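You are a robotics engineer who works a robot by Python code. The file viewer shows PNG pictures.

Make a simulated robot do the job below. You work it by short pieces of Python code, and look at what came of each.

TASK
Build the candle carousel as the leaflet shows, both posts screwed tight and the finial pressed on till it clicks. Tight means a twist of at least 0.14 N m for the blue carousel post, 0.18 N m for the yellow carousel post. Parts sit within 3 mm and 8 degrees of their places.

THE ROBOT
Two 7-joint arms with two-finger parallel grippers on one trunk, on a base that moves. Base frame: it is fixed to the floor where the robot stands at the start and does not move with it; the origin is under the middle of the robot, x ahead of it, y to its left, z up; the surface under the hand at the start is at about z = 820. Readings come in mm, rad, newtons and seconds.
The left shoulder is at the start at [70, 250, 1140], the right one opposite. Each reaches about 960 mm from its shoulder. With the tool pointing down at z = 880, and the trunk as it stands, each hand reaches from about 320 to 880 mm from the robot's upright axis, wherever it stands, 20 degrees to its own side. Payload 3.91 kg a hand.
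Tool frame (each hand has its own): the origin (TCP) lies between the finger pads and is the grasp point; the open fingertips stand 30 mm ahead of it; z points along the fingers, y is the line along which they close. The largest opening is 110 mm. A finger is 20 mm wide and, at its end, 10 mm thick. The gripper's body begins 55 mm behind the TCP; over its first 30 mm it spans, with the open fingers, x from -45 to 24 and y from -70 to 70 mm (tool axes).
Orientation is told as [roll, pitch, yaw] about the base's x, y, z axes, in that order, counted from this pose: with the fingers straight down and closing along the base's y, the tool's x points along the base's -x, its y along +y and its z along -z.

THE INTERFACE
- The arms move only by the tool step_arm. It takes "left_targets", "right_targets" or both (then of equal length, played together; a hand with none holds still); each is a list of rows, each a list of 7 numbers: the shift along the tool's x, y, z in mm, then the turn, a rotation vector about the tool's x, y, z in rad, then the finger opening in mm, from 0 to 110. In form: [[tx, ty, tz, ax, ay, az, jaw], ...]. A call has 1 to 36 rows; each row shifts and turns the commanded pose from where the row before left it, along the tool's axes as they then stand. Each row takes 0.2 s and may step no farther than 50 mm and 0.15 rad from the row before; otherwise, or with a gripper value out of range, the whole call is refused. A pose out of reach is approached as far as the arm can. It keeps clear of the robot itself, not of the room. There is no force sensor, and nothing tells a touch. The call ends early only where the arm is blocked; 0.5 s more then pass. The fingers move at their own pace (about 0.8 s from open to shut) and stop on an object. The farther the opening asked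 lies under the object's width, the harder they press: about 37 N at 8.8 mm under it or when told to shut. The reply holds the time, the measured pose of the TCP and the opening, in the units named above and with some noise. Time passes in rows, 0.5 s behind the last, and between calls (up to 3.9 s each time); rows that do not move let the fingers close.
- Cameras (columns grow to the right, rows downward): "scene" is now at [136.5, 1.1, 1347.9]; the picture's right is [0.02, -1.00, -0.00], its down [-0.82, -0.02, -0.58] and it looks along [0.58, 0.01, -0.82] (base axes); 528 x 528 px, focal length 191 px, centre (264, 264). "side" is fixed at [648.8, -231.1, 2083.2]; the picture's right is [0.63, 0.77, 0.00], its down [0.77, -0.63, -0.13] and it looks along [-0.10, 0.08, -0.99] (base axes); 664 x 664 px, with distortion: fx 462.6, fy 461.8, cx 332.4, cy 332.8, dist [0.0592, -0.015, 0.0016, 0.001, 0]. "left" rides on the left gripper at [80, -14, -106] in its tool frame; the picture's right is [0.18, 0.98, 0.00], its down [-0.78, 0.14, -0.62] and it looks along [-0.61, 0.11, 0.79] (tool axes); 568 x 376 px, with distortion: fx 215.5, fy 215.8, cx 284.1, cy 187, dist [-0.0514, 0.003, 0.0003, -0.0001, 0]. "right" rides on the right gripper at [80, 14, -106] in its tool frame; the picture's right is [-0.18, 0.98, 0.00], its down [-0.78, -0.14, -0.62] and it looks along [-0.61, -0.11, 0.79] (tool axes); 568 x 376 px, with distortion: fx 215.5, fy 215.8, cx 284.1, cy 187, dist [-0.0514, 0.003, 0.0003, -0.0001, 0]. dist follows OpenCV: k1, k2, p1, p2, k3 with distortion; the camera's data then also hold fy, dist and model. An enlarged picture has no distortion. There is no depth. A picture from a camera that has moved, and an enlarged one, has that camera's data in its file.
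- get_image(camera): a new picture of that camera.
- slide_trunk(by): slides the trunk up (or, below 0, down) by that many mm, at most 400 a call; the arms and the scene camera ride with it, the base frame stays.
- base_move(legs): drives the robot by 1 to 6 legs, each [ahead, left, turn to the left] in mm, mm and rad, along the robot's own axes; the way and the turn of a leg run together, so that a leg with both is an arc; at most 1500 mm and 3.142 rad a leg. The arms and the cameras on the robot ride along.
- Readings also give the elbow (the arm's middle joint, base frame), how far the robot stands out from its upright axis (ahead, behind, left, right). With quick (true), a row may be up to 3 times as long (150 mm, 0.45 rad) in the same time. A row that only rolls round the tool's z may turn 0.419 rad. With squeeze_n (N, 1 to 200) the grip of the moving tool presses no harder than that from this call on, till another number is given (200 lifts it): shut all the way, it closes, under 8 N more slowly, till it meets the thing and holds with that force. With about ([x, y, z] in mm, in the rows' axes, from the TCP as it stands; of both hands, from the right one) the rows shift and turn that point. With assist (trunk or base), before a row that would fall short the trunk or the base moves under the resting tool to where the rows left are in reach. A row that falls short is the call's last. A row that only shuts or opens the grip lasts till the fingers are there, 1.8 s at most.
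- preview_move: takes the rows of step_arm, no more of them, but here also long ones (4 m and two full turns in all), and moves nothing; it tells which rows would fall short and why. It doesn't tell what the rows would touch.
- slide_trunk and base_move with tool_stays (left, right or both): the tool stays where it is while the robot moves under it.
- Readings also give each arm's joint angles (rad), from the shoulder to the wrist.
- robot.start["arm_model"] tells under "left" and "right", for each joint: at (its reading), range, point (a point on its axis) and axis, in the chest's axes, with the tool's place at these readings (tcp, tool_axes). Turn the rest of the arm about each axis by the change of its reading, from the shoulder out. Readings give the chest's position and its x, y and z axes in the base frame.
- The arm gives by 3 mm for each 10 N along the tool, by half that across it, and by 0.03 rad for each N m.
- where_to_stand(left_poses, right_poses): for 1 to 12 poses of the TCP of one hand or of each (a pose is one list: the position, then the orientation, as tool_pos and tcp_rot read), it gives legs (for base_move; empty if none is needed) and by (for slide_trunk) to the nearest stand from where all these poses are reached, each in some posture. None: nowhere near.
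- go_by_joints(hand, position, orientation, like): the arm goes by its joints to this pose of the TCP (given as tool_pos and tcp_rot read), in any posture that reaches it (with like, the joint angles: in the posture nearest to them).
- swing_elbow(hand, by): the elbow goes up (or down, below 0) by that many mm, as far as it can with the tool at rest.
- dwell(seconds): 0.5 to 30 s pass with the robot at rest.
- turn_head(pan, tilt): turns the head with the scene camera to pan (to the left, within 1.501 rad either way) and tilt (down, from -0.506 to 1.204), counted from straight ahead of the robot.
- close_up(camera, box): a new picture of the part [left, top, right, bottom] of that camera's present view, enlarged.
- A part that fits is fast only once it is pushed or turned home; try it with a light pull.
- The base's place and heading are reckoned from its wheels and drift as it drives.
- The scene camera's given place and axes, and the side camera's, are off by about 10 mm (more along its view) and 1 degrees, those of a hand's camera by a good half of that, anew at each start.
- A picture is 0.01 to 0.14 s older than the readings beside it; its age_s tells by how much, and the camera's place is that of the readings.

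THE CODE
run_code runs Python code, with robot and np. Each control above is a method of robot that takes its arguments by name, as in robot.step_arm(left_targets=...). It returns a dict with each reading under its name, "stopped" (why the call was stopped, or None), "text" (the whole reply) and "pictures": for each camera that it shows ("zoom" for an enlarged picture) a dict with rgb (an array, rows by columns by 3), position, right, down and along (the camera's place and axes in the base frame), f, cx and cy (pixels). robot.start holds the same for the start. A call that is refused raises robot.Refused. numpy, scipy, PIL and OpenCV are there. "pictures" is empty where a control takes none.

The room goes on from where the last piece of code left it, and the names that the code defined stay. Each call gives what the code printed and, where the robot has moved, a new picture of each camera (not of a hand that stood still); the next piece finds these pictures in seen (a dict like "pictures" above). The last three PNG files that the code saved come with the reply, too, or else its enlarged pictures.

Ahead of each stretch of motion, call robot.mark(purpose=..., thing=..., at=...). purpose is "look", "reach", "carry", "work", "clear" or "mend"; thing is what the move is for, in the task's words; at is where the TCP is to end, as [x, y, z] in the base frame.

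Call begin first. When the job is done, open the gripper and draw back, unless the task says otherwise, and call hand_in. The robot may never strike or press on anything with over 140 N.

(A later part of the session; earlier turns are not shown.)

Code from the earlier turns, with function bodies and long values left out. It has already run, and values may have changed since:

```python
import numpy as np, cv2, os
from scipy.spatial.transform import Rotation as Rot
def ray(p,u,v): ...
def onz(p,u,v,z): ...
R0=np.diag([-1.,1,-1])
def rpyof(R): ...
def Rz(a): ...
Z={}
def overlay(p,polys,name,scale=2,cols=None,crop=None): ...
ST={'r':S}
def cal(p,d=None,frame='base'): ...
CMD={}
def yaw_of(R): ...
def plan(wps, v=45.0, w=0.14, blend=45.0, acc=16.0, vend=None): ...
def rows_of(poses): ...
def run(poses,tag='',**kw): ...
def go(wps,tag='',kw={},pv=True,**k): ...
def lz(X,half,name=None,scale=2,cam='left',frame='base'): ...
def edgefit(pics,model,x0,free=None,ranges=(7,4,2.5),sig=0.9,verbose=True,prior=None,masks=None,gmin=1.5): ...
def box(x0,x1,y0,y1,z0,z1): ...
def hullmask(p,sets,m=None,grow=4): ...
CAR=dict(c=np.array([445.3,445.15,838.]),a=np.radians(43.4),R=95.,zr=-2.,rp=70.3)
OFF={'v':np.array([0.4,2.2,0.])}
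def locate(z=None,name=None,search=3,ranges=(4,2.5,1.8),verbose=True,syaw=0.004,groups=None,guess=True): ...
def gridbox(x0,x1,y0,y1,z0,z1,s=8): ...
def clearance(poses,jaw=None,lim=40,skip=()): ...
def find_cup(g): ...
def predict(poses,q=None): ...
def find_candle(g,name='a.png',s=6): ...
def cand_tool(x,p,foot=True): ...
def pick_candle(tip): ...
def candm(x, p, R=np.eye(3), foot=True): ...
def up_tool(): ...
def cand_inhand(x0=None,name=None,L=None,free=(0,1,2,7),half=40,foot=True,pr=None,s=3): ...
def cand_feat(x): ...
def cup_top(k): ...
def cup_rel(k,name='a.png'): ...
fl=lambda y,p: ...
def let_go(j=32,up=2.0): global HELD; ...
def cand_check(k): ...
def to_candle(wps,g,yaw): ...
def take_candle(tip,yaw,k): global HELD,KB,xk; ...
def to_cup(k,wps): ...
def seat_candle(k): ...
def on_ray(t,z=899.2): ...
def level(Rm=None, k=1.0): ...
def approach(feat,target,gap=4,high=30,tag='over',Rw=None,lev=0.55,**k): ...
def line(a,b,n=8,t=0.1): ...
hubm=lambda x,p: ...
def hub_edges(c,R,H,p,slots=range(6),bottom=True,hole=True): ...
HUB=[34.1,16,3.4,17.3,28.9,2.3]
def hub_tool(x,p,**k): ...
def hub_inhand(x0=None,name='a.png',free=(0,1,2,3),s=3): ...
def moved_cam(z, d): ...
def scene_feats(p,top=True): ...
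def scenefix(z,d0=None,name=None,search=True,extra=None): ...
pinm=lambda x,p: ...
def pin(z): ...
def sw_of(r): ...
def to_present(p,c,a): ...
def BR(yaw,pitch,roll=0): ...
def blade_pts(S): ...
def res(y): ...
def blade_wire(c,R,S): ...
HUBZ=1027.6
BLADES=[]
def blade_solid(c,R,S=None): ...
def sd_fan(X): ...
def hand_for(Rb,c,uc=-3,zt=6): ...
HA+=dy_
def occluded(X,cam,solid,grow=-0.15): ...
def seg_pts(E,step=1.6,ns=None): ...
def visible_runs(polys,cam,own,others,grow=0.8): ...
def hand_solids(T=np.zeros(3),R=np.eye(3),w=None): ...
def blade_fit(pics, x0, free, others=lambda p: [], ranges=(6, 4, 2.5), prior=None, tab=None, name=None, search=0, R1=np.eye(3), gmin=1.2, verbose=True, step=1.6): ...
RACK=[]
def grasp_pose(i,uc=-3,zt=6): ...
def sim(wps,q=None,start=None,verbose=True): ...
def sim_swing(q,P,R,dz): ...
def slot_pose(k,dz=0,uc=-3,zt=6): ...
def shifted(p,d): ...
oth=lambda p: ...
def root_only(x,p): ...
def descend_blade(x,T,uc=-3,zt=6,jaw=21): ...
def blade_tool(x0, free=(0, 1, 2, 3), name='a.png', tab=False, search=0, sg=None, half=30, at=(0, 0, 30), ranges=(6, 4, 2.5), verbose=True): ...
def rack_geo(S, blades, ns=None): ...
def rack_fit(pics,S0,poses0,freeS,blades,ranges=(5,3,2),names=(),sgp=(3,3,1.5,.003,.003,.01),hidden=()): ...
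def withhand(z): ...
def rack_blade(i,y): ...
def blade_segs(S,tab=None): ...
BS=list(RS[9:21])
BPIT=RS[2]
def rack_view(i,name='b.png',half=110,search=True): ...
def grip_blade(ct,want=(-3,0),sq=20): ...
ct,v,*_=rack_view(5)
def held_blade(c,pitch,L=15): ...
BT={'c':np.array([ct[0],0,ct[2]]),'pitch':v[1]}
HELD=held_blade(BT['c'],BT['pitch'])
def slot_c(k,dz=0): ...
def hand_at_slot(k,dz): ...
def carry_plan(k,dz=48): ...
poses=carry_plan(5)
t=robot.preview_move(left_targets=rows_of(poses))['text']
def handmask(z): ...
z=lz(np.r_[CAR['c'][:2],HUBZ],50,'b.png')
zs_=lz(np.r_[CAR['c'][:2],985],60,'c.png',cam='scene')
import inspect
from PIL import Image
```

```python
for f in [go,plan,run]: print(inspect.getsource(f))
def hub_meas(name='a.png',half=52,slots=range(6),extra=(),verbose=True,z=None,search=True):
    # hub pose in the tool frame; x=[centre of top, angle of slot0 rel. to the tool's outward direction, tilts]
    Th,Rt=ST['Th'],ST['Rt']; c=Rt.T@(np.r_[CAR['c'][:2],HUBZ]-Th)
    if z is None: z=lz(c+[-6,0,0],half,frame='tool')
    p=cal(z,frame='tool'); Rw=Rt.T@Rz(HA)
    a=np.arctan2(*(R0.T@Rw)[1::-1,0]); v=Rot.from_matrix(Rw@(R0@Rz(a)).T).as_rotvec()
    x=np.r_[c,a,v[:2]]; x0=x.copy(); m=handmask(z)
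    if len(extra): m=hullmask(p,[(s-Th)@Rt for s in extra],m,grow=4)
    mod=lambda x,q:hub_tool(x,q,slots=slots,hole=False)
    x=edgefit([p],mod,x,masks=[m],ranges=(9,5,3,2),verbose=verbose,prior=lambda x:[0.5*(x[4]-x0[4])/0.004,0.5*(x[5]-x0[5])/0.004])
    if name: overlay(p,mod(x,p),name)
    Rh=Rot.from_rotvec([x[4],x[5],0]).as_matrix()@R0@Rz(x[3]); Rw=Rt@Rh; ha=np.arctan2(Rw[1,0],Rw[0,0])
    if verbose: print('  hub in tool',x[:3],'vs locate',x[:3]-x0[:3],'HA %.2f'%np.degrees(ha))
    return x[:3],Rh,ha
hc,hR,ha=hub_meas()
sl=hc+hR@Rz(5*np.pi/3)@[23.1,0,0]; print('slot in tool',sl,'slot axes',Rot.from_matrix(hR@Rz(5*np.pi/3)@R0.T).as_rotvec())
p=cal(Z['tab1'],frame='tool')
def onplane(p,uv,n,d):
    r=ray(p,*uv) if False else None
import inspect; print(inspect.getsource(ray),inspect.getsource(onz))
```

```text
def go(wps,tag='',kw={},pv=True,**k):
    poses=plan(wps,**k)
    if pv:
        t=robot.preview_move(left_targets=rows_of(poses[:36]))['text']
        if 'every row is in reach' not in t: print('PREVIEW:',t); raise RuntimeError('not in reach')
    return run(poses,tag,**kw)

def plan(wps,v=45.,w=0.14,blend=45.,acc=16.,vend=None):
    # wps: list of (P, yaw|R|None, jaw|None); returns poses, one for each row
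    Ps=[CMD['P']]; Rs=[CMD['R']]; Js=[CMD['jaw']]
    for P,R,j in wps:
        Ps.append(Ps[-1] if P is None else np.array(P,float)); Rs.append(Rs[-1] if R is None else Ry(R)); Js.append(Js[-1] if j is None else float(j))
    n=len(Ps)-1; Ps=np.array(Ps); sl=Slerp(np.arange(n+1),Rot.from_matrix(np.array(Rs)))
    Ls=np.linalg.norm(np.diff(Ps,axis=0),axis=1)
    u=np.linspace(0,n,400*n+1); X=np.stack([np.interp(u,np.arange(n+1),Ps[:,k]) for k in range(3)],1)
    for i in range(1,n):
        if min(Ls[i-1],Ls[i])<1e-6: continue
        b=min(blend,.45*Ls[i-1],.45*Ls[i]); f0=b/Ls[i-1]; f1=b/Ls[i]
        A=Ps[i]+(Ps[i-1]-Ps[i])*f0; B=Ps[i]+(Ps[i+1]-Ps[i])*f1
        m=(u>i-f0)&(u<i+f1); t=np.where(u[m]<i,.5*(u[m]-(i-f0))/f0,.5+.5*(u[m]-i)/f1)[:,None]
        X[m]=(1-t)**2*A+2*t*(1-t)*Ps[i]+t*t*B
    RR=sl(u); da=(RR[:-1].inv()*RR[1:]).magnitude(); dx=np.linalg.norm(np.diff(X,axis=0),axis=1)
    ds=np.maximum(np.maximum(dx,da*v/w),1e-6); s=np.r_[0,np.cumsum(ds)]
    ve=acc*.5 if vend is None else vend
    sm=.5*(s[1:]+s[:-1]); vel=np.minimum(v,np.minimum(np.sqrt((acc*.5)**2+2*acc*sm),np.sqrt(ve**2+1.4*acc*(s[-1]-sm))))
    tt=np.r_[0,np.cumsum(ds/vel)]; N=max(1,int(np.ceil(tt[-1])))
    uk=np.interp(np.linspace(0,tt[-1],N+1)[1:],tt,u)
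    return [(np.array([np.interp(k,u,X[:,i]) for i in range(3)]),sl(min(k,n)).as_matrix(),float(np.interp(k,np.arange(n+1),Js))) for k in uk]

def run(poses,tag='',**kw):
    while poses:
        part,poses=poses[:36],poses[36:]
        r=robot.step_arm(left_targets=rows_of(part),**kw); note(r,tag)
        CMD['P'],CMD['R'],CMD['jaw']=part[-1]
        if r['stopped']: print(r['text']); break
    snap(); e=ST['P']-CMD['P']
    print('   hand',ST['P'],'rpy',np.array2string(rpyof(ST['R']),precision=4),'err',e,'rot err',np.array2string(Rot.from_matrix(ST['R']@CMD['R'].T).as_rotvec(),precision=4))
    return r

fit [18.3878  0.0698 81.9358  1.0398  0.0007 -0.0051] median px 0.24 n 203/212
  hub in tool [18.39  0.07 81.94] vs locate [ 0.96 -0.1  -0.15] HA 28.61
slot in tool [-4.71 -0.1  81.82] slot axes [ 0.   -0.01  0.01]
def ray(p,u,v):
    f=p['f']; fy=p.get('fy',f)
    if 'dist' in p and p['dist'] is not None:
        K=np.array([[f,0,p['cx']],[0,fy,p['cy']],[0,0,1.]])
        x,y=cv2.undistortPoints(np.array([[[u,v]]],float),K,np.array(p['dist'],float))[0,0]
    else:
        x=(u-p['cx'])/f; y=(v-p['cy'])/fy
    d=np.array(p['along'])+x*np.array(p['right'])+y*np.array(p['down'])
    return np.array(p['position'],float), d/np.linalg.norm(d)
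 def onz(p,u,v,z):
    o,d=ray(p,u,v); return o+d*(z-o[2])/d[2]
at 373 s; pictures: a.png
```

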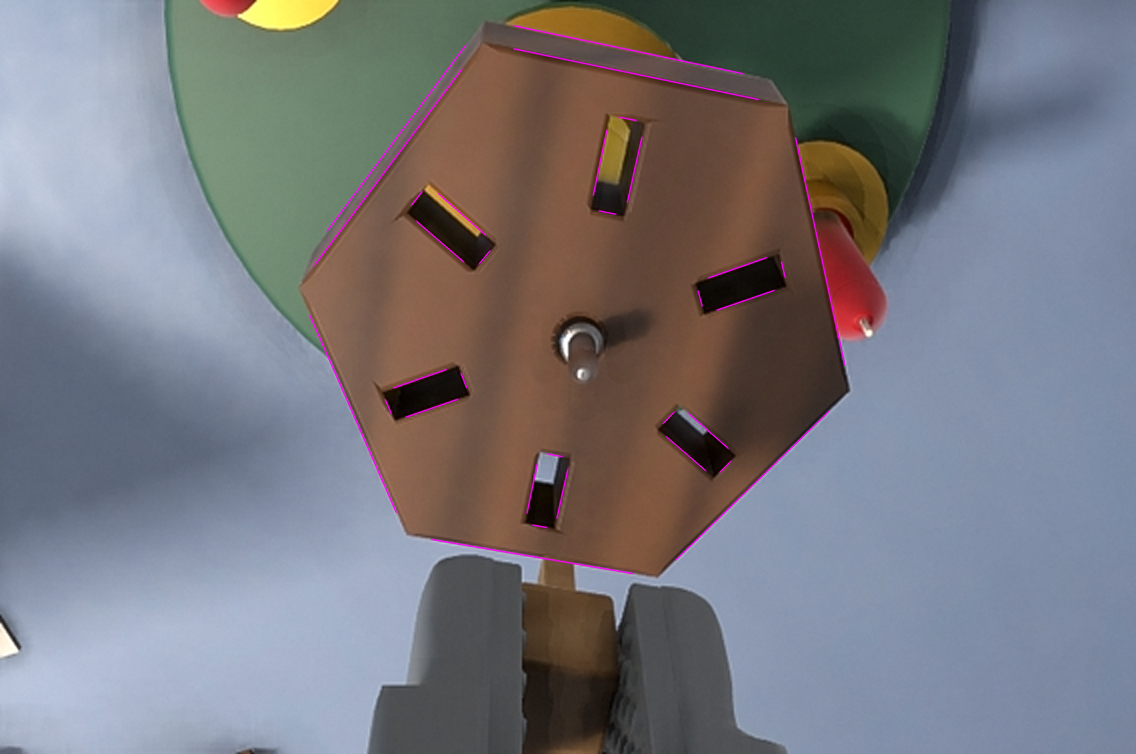

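```python
p=cal(Z['tab1'],frame='tool')
def onx(p,u,v,x): o,d=ray(p,(u+.5)/2-.5,(v+.5)/2-.5); return o+d*(x-o[0])/d[0]
for xx in (1.5,2.3,3):
    print(xx,onx(p,553,355,xx),onx(p,606,361,xx))
print(onx(p,515,402,4.6),onx(p,675,425,4.6),onx(p,680,565,4.6))
zs2=lz(ST['Th']+[0,0,-45],45,cam='scene')
q,d=scenefix(zs_,name=None)
z2=dict(zs2); q2=moved_cam(z2,d)
cb=ST['Th']+ST['Rt']@BT['c']; Rb=ST['Rt']@R0@BR(0,BT['pitch'])
E,sol=blade_segs(BS,(5.5,2,12))
overlay(q2,[cb+np.array(e)@Rb.T for e in E]+hub_edges(np.r_[CAR['c'][:2],HUBZ],Rz(ha),HUB,q2),'a.png')
Image.fromarray(zs2['rgb']).resize((1056,1056),Image.BICUBIC).save('b.png')
```

```text
1.5 [ 1.5  -2.04 49.04] [ 1.5   1.88 49.45]
2.3 [ 2.3  -2.21 47.49] [ 2.3   1.67 47.89]
3 [ 3.   -2.36 46.14] [ 3.    1.49 46.54]
[ 4.6  -5.39 35.48] [ 4.6   5.62 35.86] [ 4.6   5.05 18.12]
fit [-3.0109  5.2104 -8.9237  0.004   0.0001 -0.0007] median px 0.23 n 294/305
at 373 s; pictures: a.png, b.png
```

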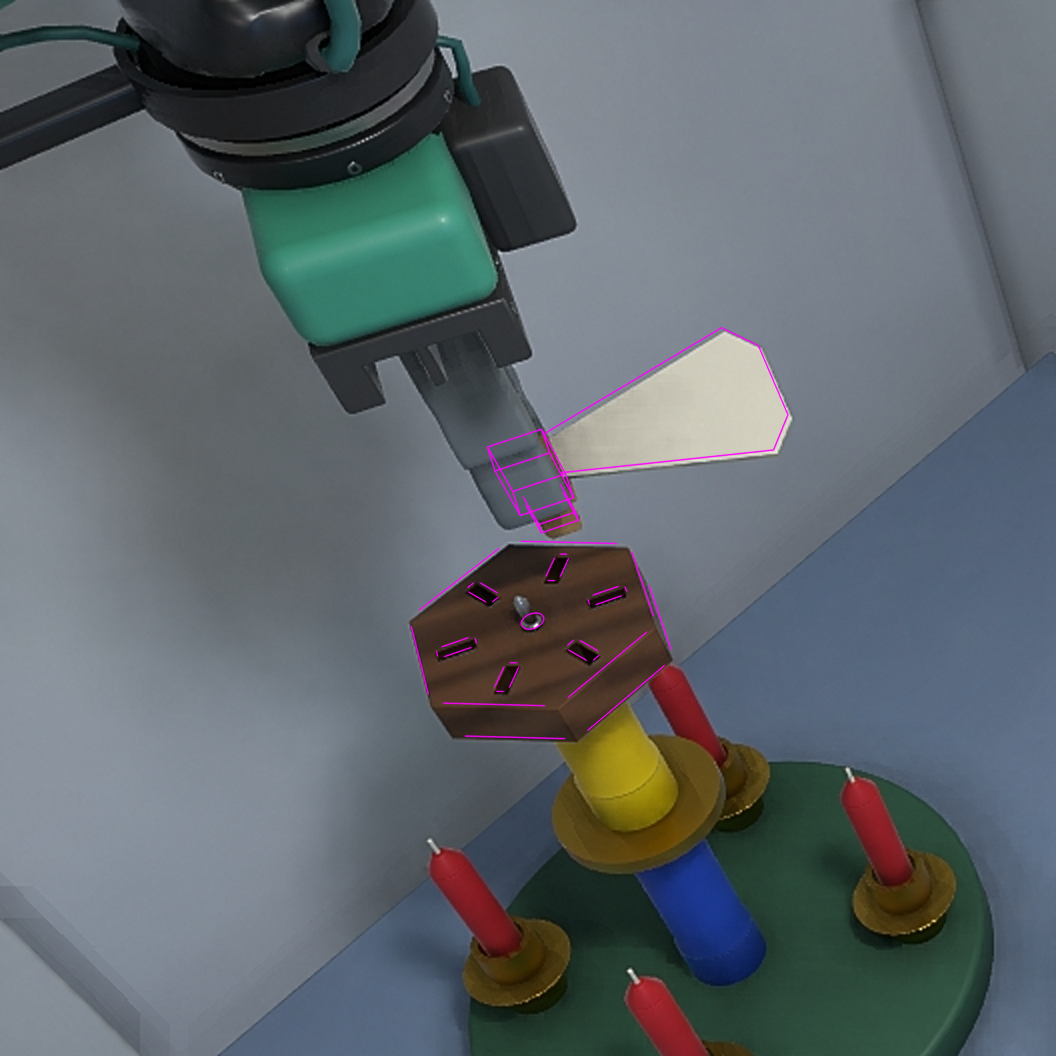

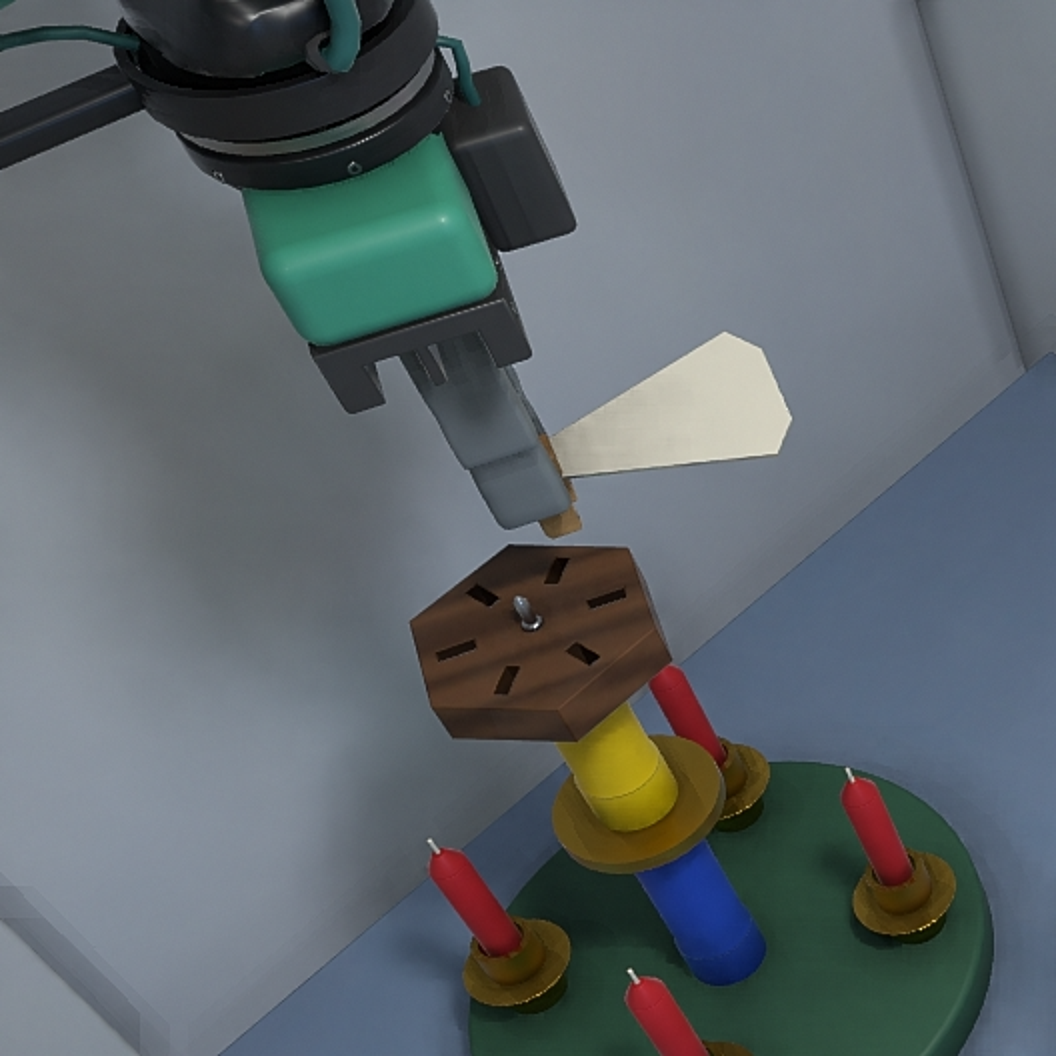

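```python
TABL=14.0; FANS=[]
def slot_err(k,name='a.png',half=50,**kw):
    global HA
    free=[j for j in range(6) if j not in BLADES]
    hc,hR,ha=hub_meas(name,half,slots=free,extra=fan_solids(),**kw); HA=ha
    Rs=hR@Rz(k*np.pi/3); sl=hc+Rs@[23.1,0,0]; Rb=R0@BR(0,BT['pitch'])
    tip=BT['c']+Rb@[0,0,-TABL]; o=Rs.T@(tip-sl); v=Rot.from_matrix(Rs.T@Rb).as_rotvec()
    print('  tab tip from slot (out, side, up)',o,'turn mrad',np.round(v*1000,1))
    return dict(o=o,v=v,Rs=Rs,sl=sl,tip=tip,Rb=Rb)
def fan_solids():
    return [s for k in BLADES for s in blade_solid(slot_c(k),Rz(HA+k*np.pi/3))]
def slot_cmd(e,up,kt=(.6,.6,.9),kp=1.0):
    # commanded pose with the tab's tip 'up' above the slot's mouth
    R=CMD['R']; dR=e['Rs']@Rot.from_rotvec(-e['v']*kt).as_matrix()@e['Rs'].T
    o=e['o']; tipn=e['sl']+e['Rs']@[o[0]*(1-kp),o[1]*(1-kp),up]
    return CMD['P']+R@(tipn-dR@e['tip']),R@dR
e=slot_err(5,None)
P,R=slot_cmd(e,4.5); print(P,CMD['P'],rpyof(R))
THING='blade'
robot.mark(purpose='carry',thing='blade',at=[float(a) for a in P+[0,0,-18]])
go([(P+[0,0,12],R,None),(P,None,None)],'over slot',v=20,acc=10,vend=2.5,blend=8)
locate()
e=slot_err(5)
z=lz(BT['c']+[0,0,8],20,'b.png',frame='tool')
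```

```text
fit [18.3627  0.0883 81.9736  1.0397  0.0007 -0.0053] median px 0.22 n 206/212
  hub in tool [18.36  0.09 81.97] vs locate [ 0.94 -0.09 -0.12] HA 28.61
  tab tip from slot (out, side, up) [-1.26  0.05 32.  ] turn mrad [ 0.7 -0.3  7.5]
[ 457.13  435.15 1083.98] [ 456.07  435.83 1111.48] [-0.    0.01 -0.55]
[over slot] t=374.3 pos [ 458.5  433.6 1083.9] rot [-0.003  0.005 -0.548] jaw 11.0 elbow [  98.9  492.4 1351.1] q [ 1.84  1.62 -2.07  1.92 -1.66  1.37  2.82] chest z 1363.0 stopped: None
   hand [ 456.89  433.32 1083.84] rpy [-0.0013  0.0055 -0.5485] err [-0.24 -1.82 -0.13] rot err [-0.0009  0.0003  0.    ]
  true hand [ 456.66  437.41 1083.03]  minus cmd [-0.48  2.27 -0.95] rot-cmd [-0.0034 -0.0013 -0.0003] | fit z 838.87 tilt 0.0025 0.0015
fit [20.7513 -1.3823 55.4499  1.0499 -0.0016 -0.0045] median px 0.24 n 183/212
  hub in tool [20.75 -1.38 55.45] vs locate [ 1.16  0.27 -0.04] HA 28.71
  tab tip from slot (out, side, up) [0.98 1.33 5.48] turn mrad [-1.6 -1.1 -2.7]
at 374 s; pictures: scene, left, side, a.png, b.png
```

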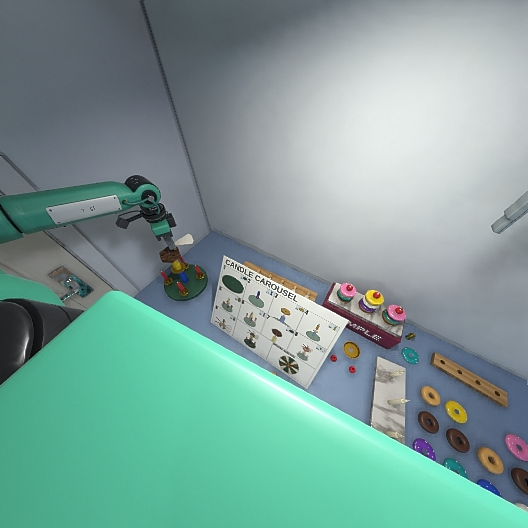

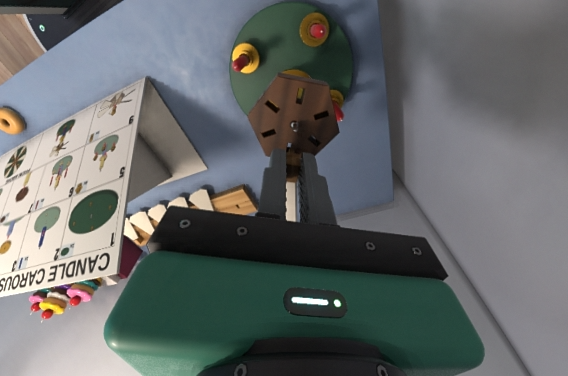

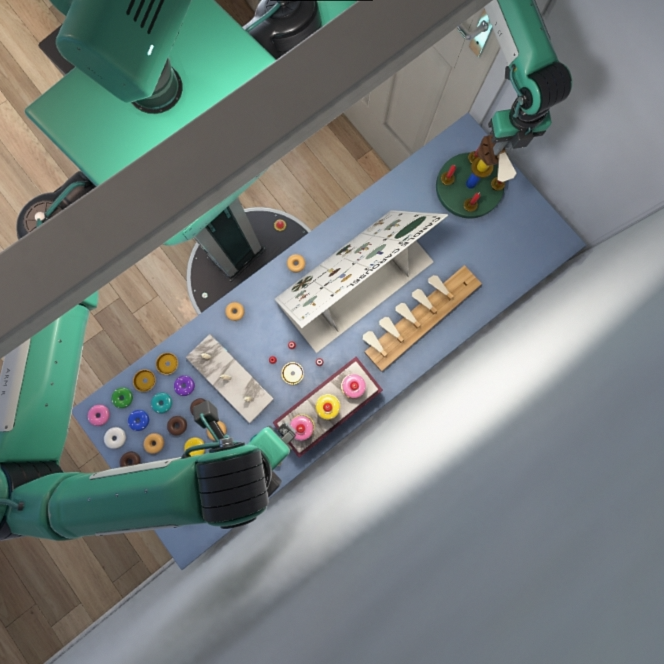

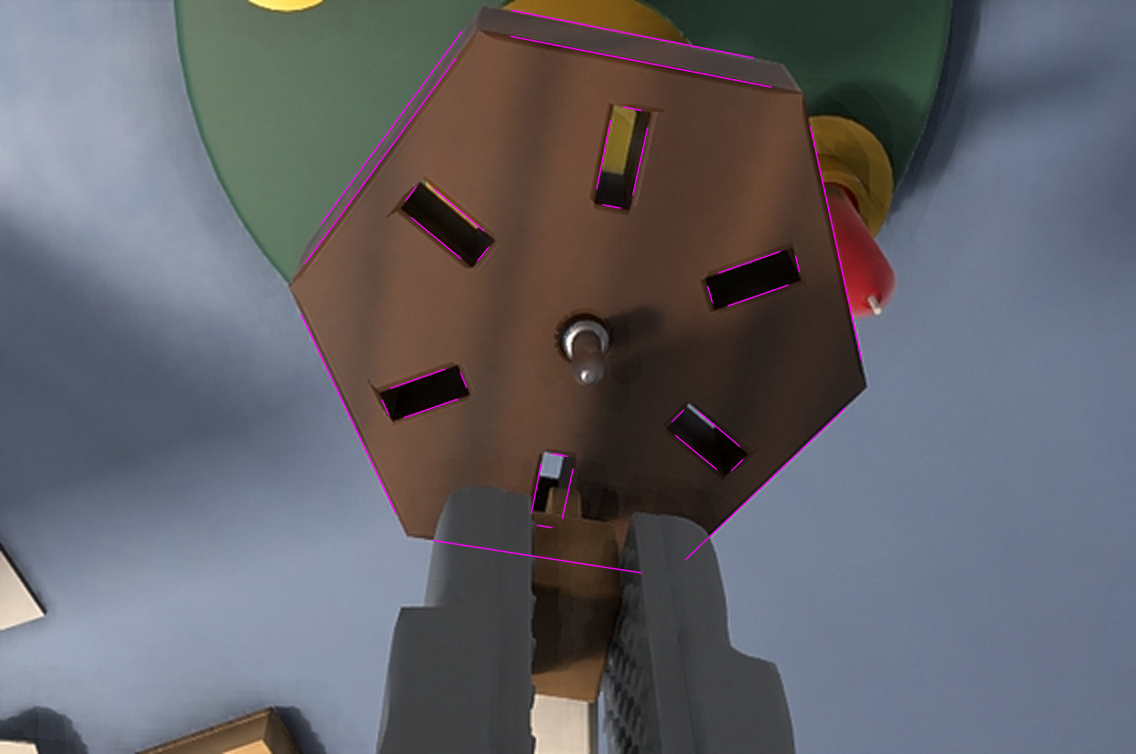

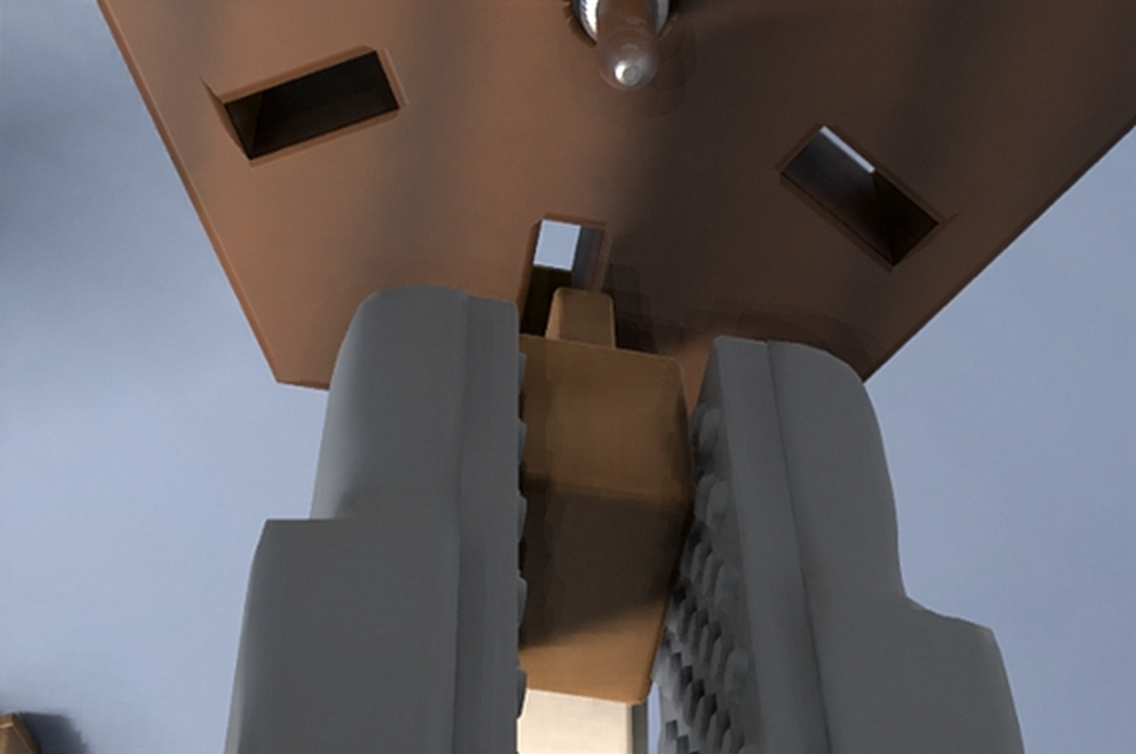

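```python
P,R=slot_cmd(e,1.6,kp=0.9)
run([(P+[0,0,1.2],R,0),(P,R,0)],'mouth')
locate(); e=slot_err(5)
z=lz(BT['c']+[0,0,8],20,'b.png',frame='tool')
zs2=lz(ST['Th']+[0,0,-45],45,'c.png',cam='scene')
```

```text
[mouth] t=374.8 pos [ 457.3  432.4 1080.2] rot [-0.003  0.004 -0.548] jaw 11.0 elbow [  96.6  492.9 1353.3] q [ 1.84  1.62 -2.07  1.92 -1.67  1.36  2.82] chest z 1363.0 stopped: None
   hand [ 455.74  433.7  1080.05] rpy [-0.0005  0.0055 -0.5484] err [-0.02 -0.82 -0.04] rot err [-0.0014 -0.0002 -0.0023]
  true hand [ 455.4   436.52 1079.98]  minus cmd [-0.36  1.99 -0.11] rot-cmd [-0.0042 -0.0013 -0.0023] | fit z 838.11 tilt 0.0029 0.0011
fit [19.953   0.0661 52.2359  1.0494 -0.0005 -0.0039] median px 0.25 n 177/212
  hub in tool [19.95  0.07 52.24] vs locate [ 0.97  0.31 -0.21] HA 28.71
  tab tip from slot (out, side, up) [ 0.17 -0.12  2.29] turn mrad [-0.5 -1.7 -2.2]
at 375 s; pictures: scene, left, side, a.png, b.png, c.png
```

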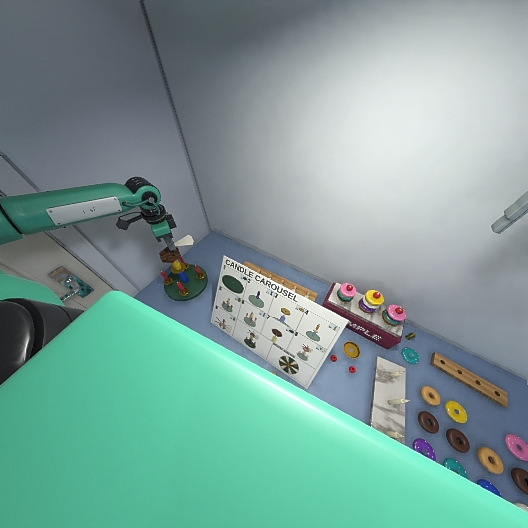

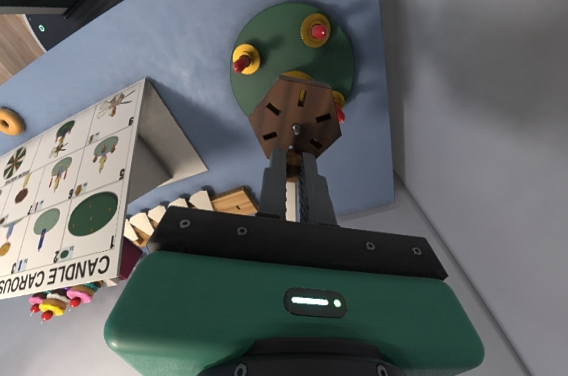

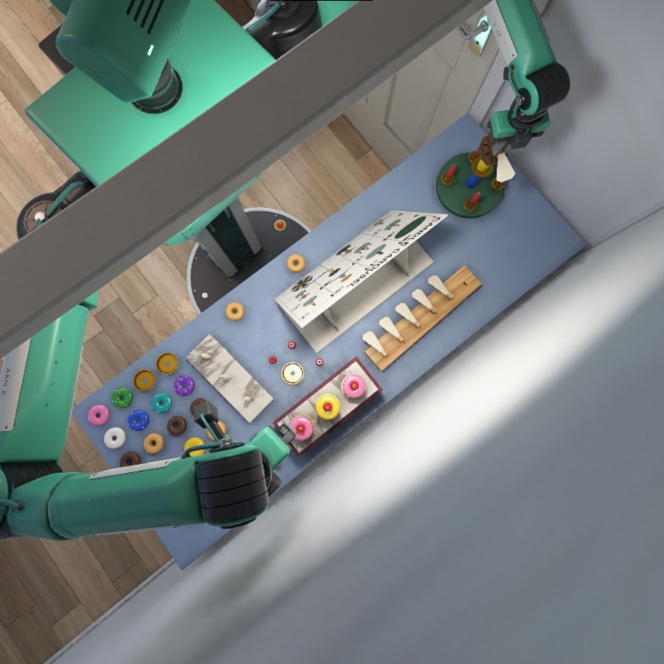

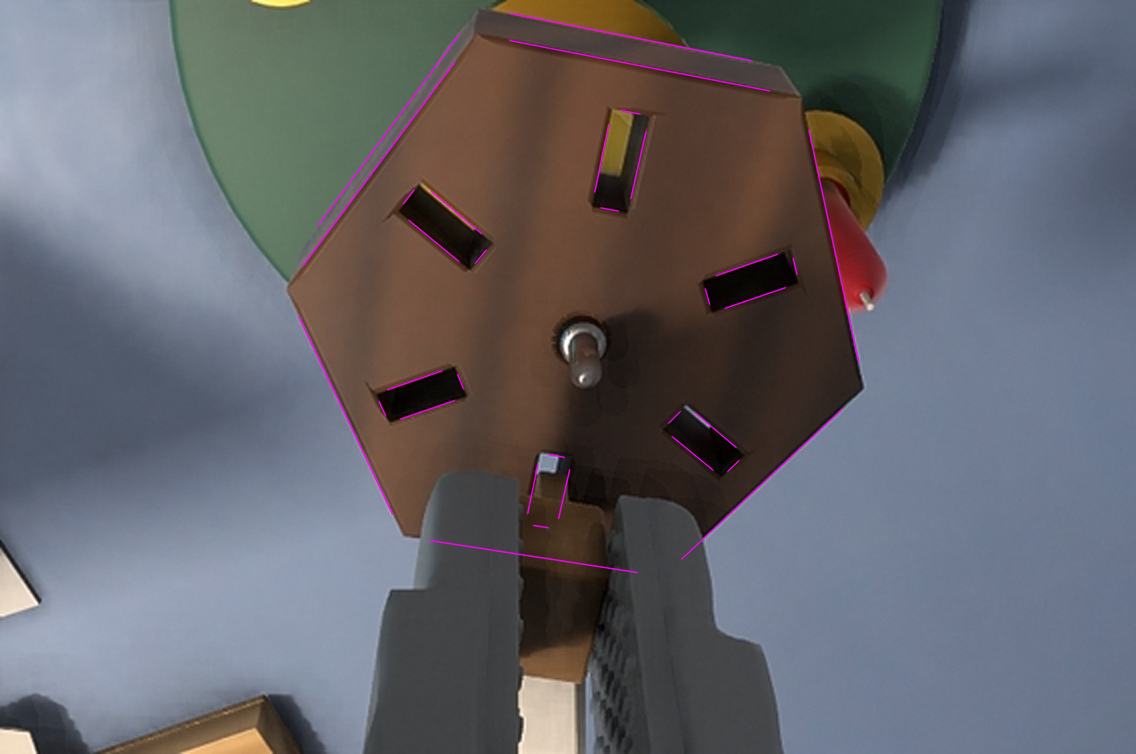

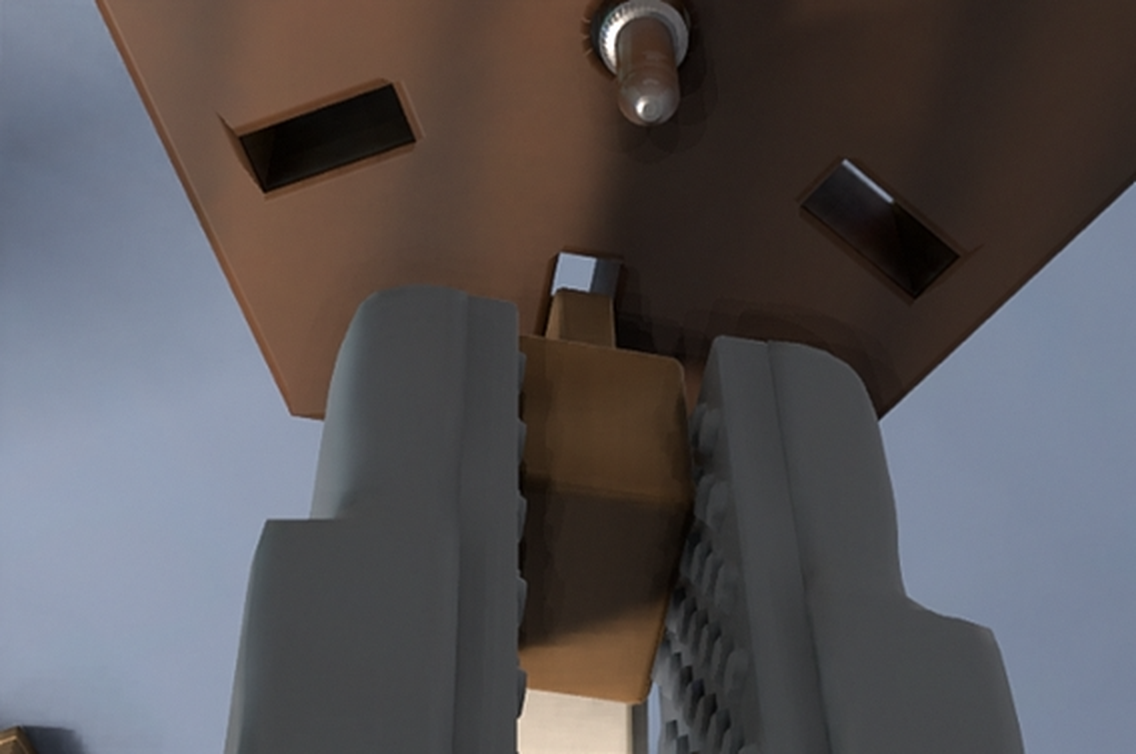

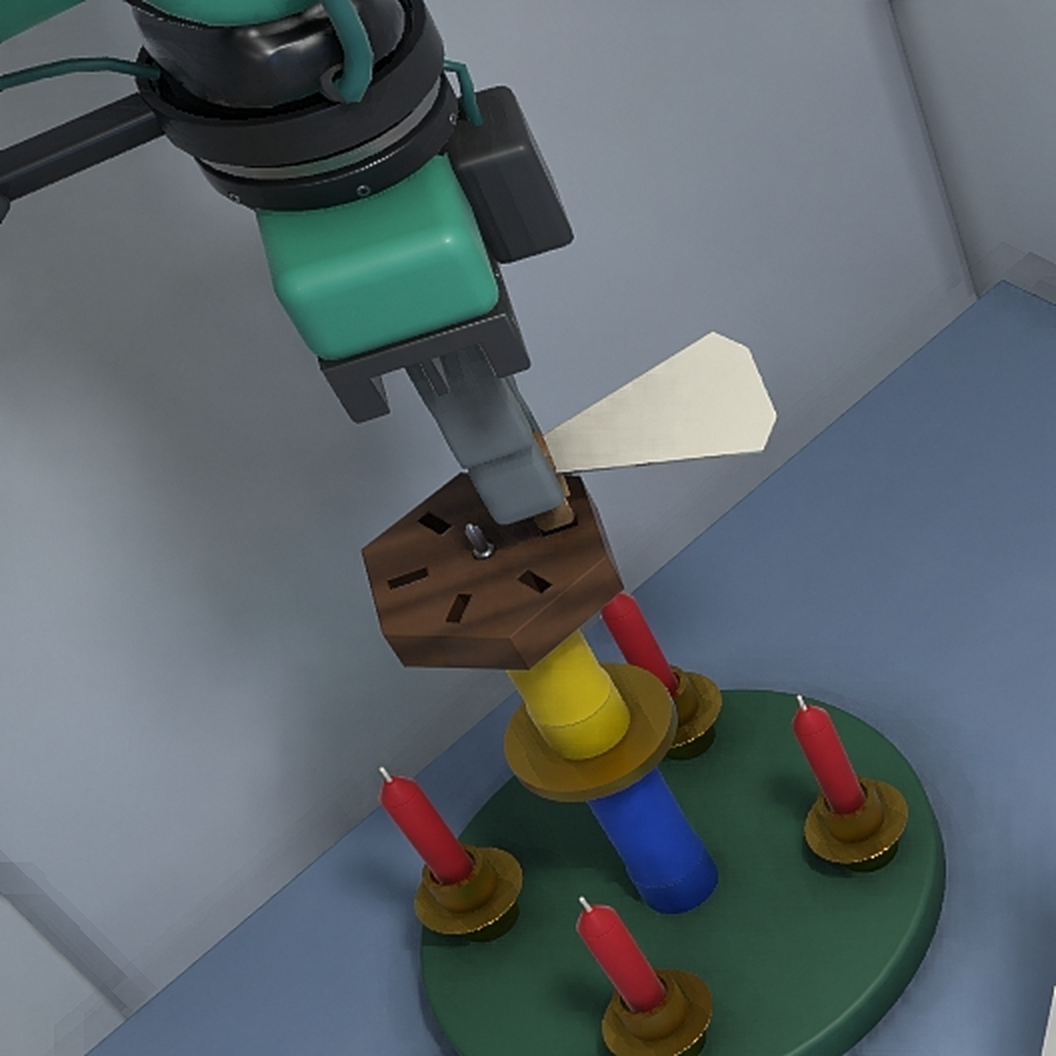

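```python
def slot_push(e,depth,press=0,kp=0.85,step=4.0,tag='into slot'):
    P,R=slot_cmd(e,e['o'][2],kp=kp,kt=(.3,.3,.5)); dn=-(CMD['R']@e['Rs'])[:,2]; dn=np.array([0,0,-1.])
    g=e['o'][2]; tot=g+depth+press; zs=[max(g-2.5,0.3),g,g+2.5] if g>3 else [max(g-0.6,.3),g+2]
    while zs[-1]+step<tot-1: zs.append(zs[-1]+step)
    zs.append(tot)
    return run([(P+dn*z,R,CMD['jaw']) for z in zs],tag)
robot.mark(purpose='work',thing='blade',at=[float(a) for a in CMD['P']+[0,0,-16.5]])
slot_push(e,TABL,1.5)
locate(); e=slot_err(5)
z=lz(BT['c']+[0,0,0],20,'b.png',frame='tool')
zs2=lz(ST['Th']+[0,0,-45],45,'c.png',cam='scene')
```

```text
[into slot] t=376.3 pos [ 457.3  433.  1064.7] rot [-0.001  0.005 -0.548] jaw 11.2 elbow [ 103.7  491.6 1354.6] q [ 1.81  1.61 -2.09  1.91 -1.68  1.31  2.82] chest z 1363.0 stopped: None
   hand [ 455.9   434.58 1065.07] rpy [-0.0004  0.0053 -0.5473] err [ 0.19 -0.08  2.76] rot err [-0.0018 -0.0008 -0.0023]
  true hand [ 455.69  436.47 1063.98]  minus cmd [-0.02  1.81  1.67] rot-cmd [-0.0045 -0.0027 -0.0037] | fit z 839.15 tilt 0.0027 0.0019
fit [20.0889 -0.1252 36.2915  1.0473  0.0005  0.0013] median px 0.25 n 173/212
  hub in tool [20.09 -0.13 36.29] vs locate [ 0.76  0.29 -0.14] HA 28.57
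  tab tip from slot (out, side, up) [  0.31   0.13 -13.54] turn mrad [ 0.5 -6.9 -0.1]
at 376 s; pictures: scene, left, side, a.png, b.png, c.png
```

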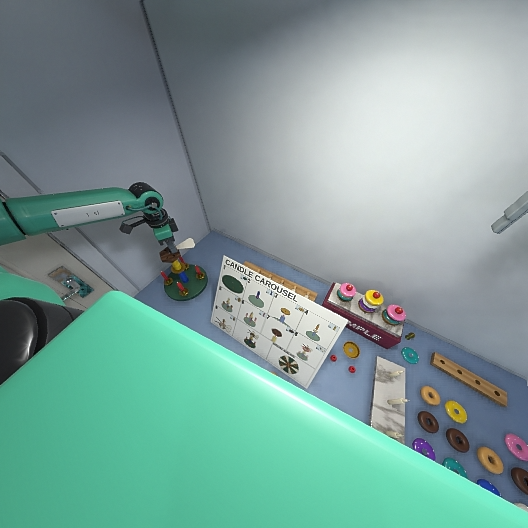

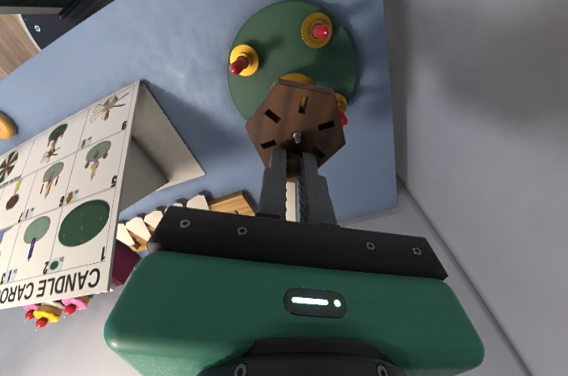

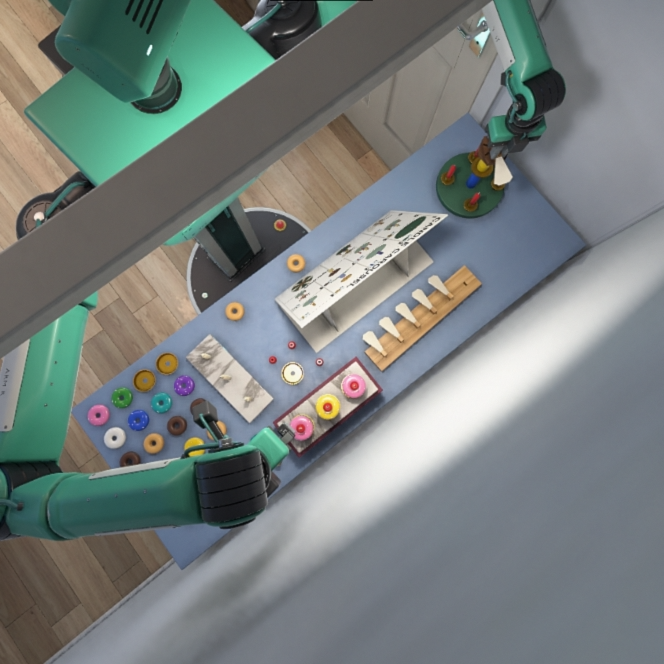

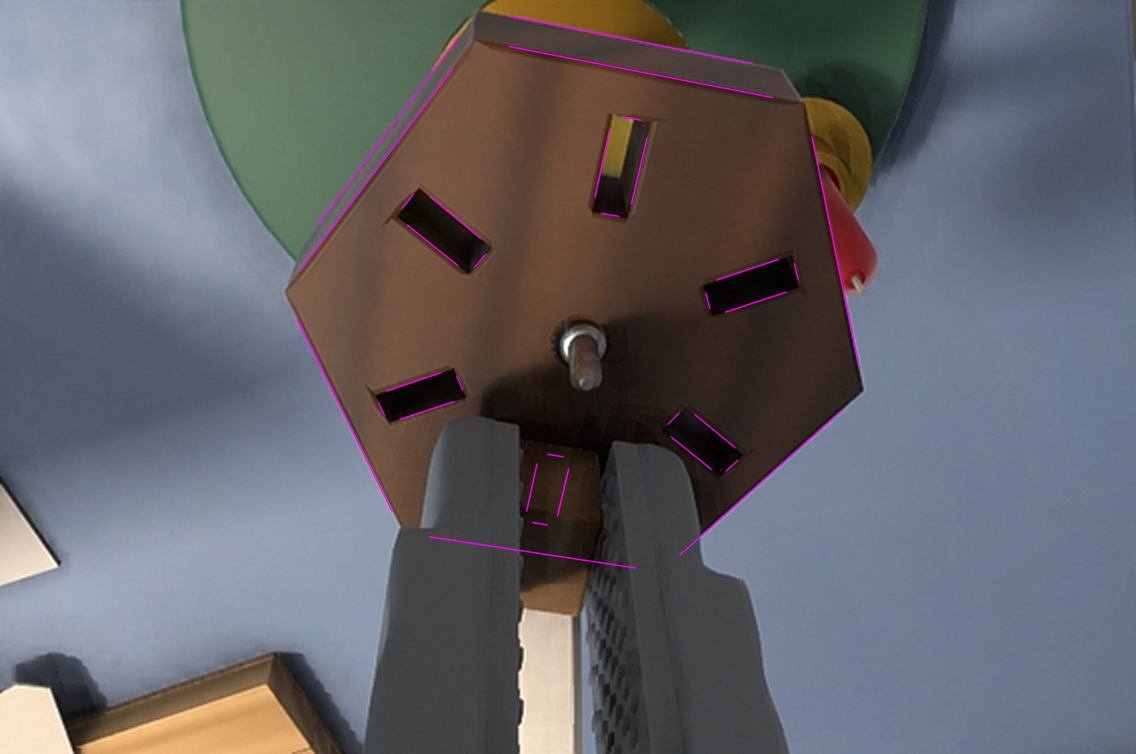

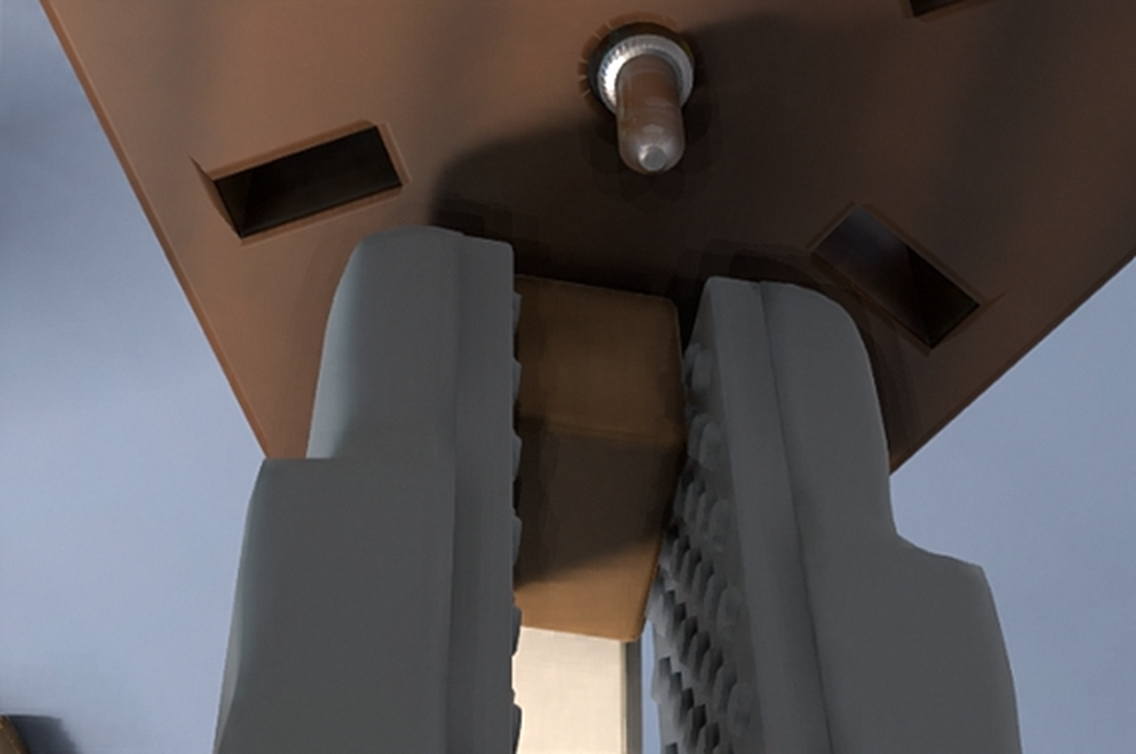

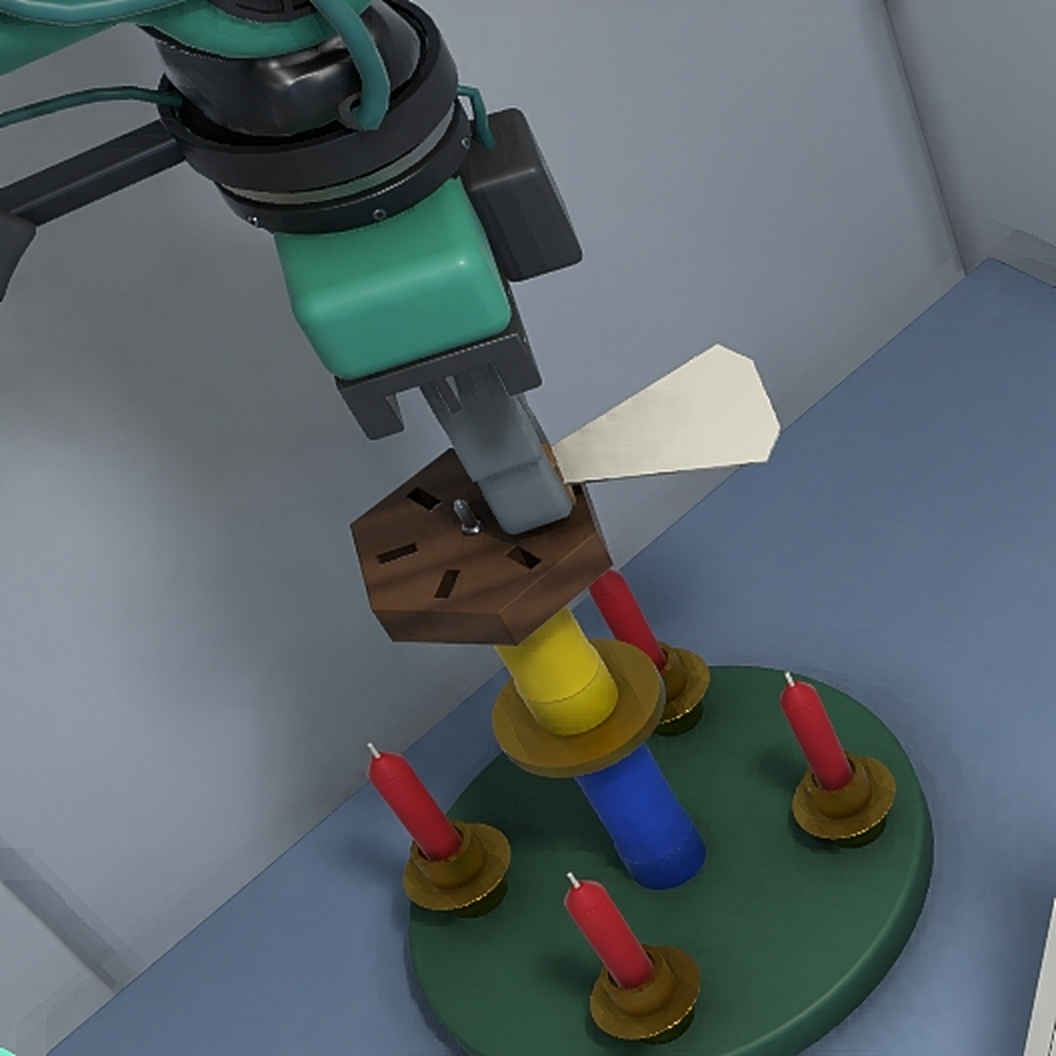

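```python
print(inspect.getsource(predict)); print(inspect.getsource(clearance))
def fetch_plan(i,uc=-3,zt=6,jaw=24,h=55,up=2.0,jo=20,start=None):
    sv=dict(CMD); P=CMD['P'].copy(); R=CMD['R']
    poses=[(P+[0,0,up],R,CMD['jaw']),(P+[0,0,up],R,jo)] if up is not None else []
    P=P+[0,0,up or 0]
    poses+=[(P+[0,0,d],R,jo) for d in (5,16)]
    CMD['P']=poses[-1][0]; CMD['jaw']=jo
    x=RACK[i]; Pg,Rg=hand_for(BR(x[3],BPIT),x[:3],uc,zt); Ph=Pg-Rg[:,2]*h
    a=np.degrees(yaw_of(R))%360; 
    if a<20: a+=360
    f=lambda t:np.radians(181+t*(a-181))
    w=[(P+[4,-4,70],f(.97),None),((575,345,1160),f(.6),jaw),((625,Pg[1]+70,1135),f(.2),None),(Pg+[-8,0,150],Rg,None),(Ph,Rg,jaw)]
    if Pg[1]>150: w=[w[0],((585,345,1150),f(.5),jaw),(Pg+[-8,15,170],Rg,None),w[-1]]
    poses+=plan(w,acc=20,vend=6); CMD.update(sv); return poses,Pg
HELD_=HELD; HELD=[]
poses,Pg=fetch_plan(4); print(len(poses),Pg,RACK[4])
clearance(poses[4:]); predict(poses); HELD=HELD_
```

```text
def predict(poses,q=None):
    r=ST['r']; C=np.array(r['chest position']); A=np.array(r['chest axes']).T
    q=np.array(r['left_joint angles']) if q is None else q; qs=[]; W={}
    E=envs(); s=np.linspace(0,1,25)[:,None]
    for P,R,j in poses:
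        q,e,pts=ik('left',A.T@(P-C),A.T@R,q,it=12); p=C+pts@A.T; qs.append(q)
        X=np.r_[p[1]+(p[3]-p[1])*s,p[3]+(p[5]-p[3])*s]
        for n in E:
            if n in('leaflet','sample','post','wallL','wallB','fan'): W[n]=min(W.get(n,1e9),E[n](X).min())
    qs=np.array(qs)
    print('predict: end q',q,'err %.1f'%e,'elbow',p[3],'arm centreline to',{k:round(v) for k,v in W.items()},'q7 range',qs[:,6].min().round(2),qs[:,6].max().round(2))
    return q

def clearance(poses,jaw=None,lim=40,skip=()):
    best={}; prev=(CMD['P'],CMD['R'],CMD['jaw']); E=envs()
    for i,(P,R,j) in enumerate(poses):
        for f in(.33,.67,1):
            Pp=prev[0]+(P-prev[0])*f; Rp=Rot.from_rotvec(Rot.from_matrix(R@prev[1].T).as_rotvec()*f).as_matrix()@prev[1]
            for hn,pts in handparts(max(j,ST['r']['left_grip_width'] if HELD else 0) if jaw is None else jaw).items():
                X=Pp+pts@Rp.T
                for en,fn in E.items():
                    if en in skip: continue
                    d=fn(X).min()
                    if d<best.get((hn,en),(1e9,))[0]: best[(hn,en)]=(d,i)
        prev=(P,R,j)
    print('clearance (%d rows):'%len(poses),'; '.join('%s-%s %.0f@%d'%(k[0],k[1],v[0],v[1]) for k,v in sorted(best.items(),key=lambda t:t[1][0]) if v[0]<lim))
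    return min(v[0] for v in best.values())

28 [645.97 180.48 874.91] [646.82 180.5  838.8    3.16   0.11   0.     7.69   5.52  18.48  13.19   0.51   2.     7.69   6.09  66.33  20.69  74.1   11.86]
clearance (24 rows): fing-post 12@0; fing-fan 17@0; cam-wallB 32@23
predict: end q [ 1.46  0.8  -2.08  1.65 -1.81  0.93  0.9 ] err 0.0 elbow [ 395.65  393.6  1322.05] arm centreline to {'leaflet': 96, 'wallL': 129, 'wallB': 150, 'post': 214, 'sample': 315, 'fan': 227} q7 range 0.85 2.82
at 376 s; pictures: none, as the robot has not moved
```

```python
def fetch(i,poses,Pg,k_done=None,nclear=6):
    global HELD
    robot.mark(purpose='clear',thing='blade',at=[float(v) for v in poses[nclear-1][0]])
    run(poses[:4],'let go'); HELD=[]
    if k_done is not None: BLADES.append(k_done)
def onward(poses,Pg,thing='blade'):
    robot.mark(purpose='reach',thing=thing,at=[float(v) for v in Pg])
    t=robot.preview_move(left_targets=rows_of(poses[:36]))['text']
    assert 'every row is in reach' in t,t
    run(poses,'to next')
robot.mark(purpose='clear',thing='blade',at=[float(v) for v in poses[3][0]])
run(poses[:4],'let go'); HELD=[]; BLADES.append(5)
z=lz(np.array([0,0,55]),45,'b.png',frame='tool')
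zs2=lz(ST['Th']+[0,0,-45],45,'c.png',cam='scene')
```

```text
[let go] t=377.7 pos [ 458.   432.6 1080.4] rot [-0.001  0.005 -0.548] jaw 20.4 elbow [ 101.7  494.5 1356.6] q [ 1.82  1.62 -2.05  1.92 -1.67  1.36  2.82] chest z 1362.3 stopped: None
   hand [ 455.67  433.74 1080.62] rpy [-0.0018  0.007  -0.5474] err [-0.04 -0.93  0.31] rot err [-0.0021  0.0013 -0.0024]
at 378 s; pictures: scene, left, side, b.png, c.png
```

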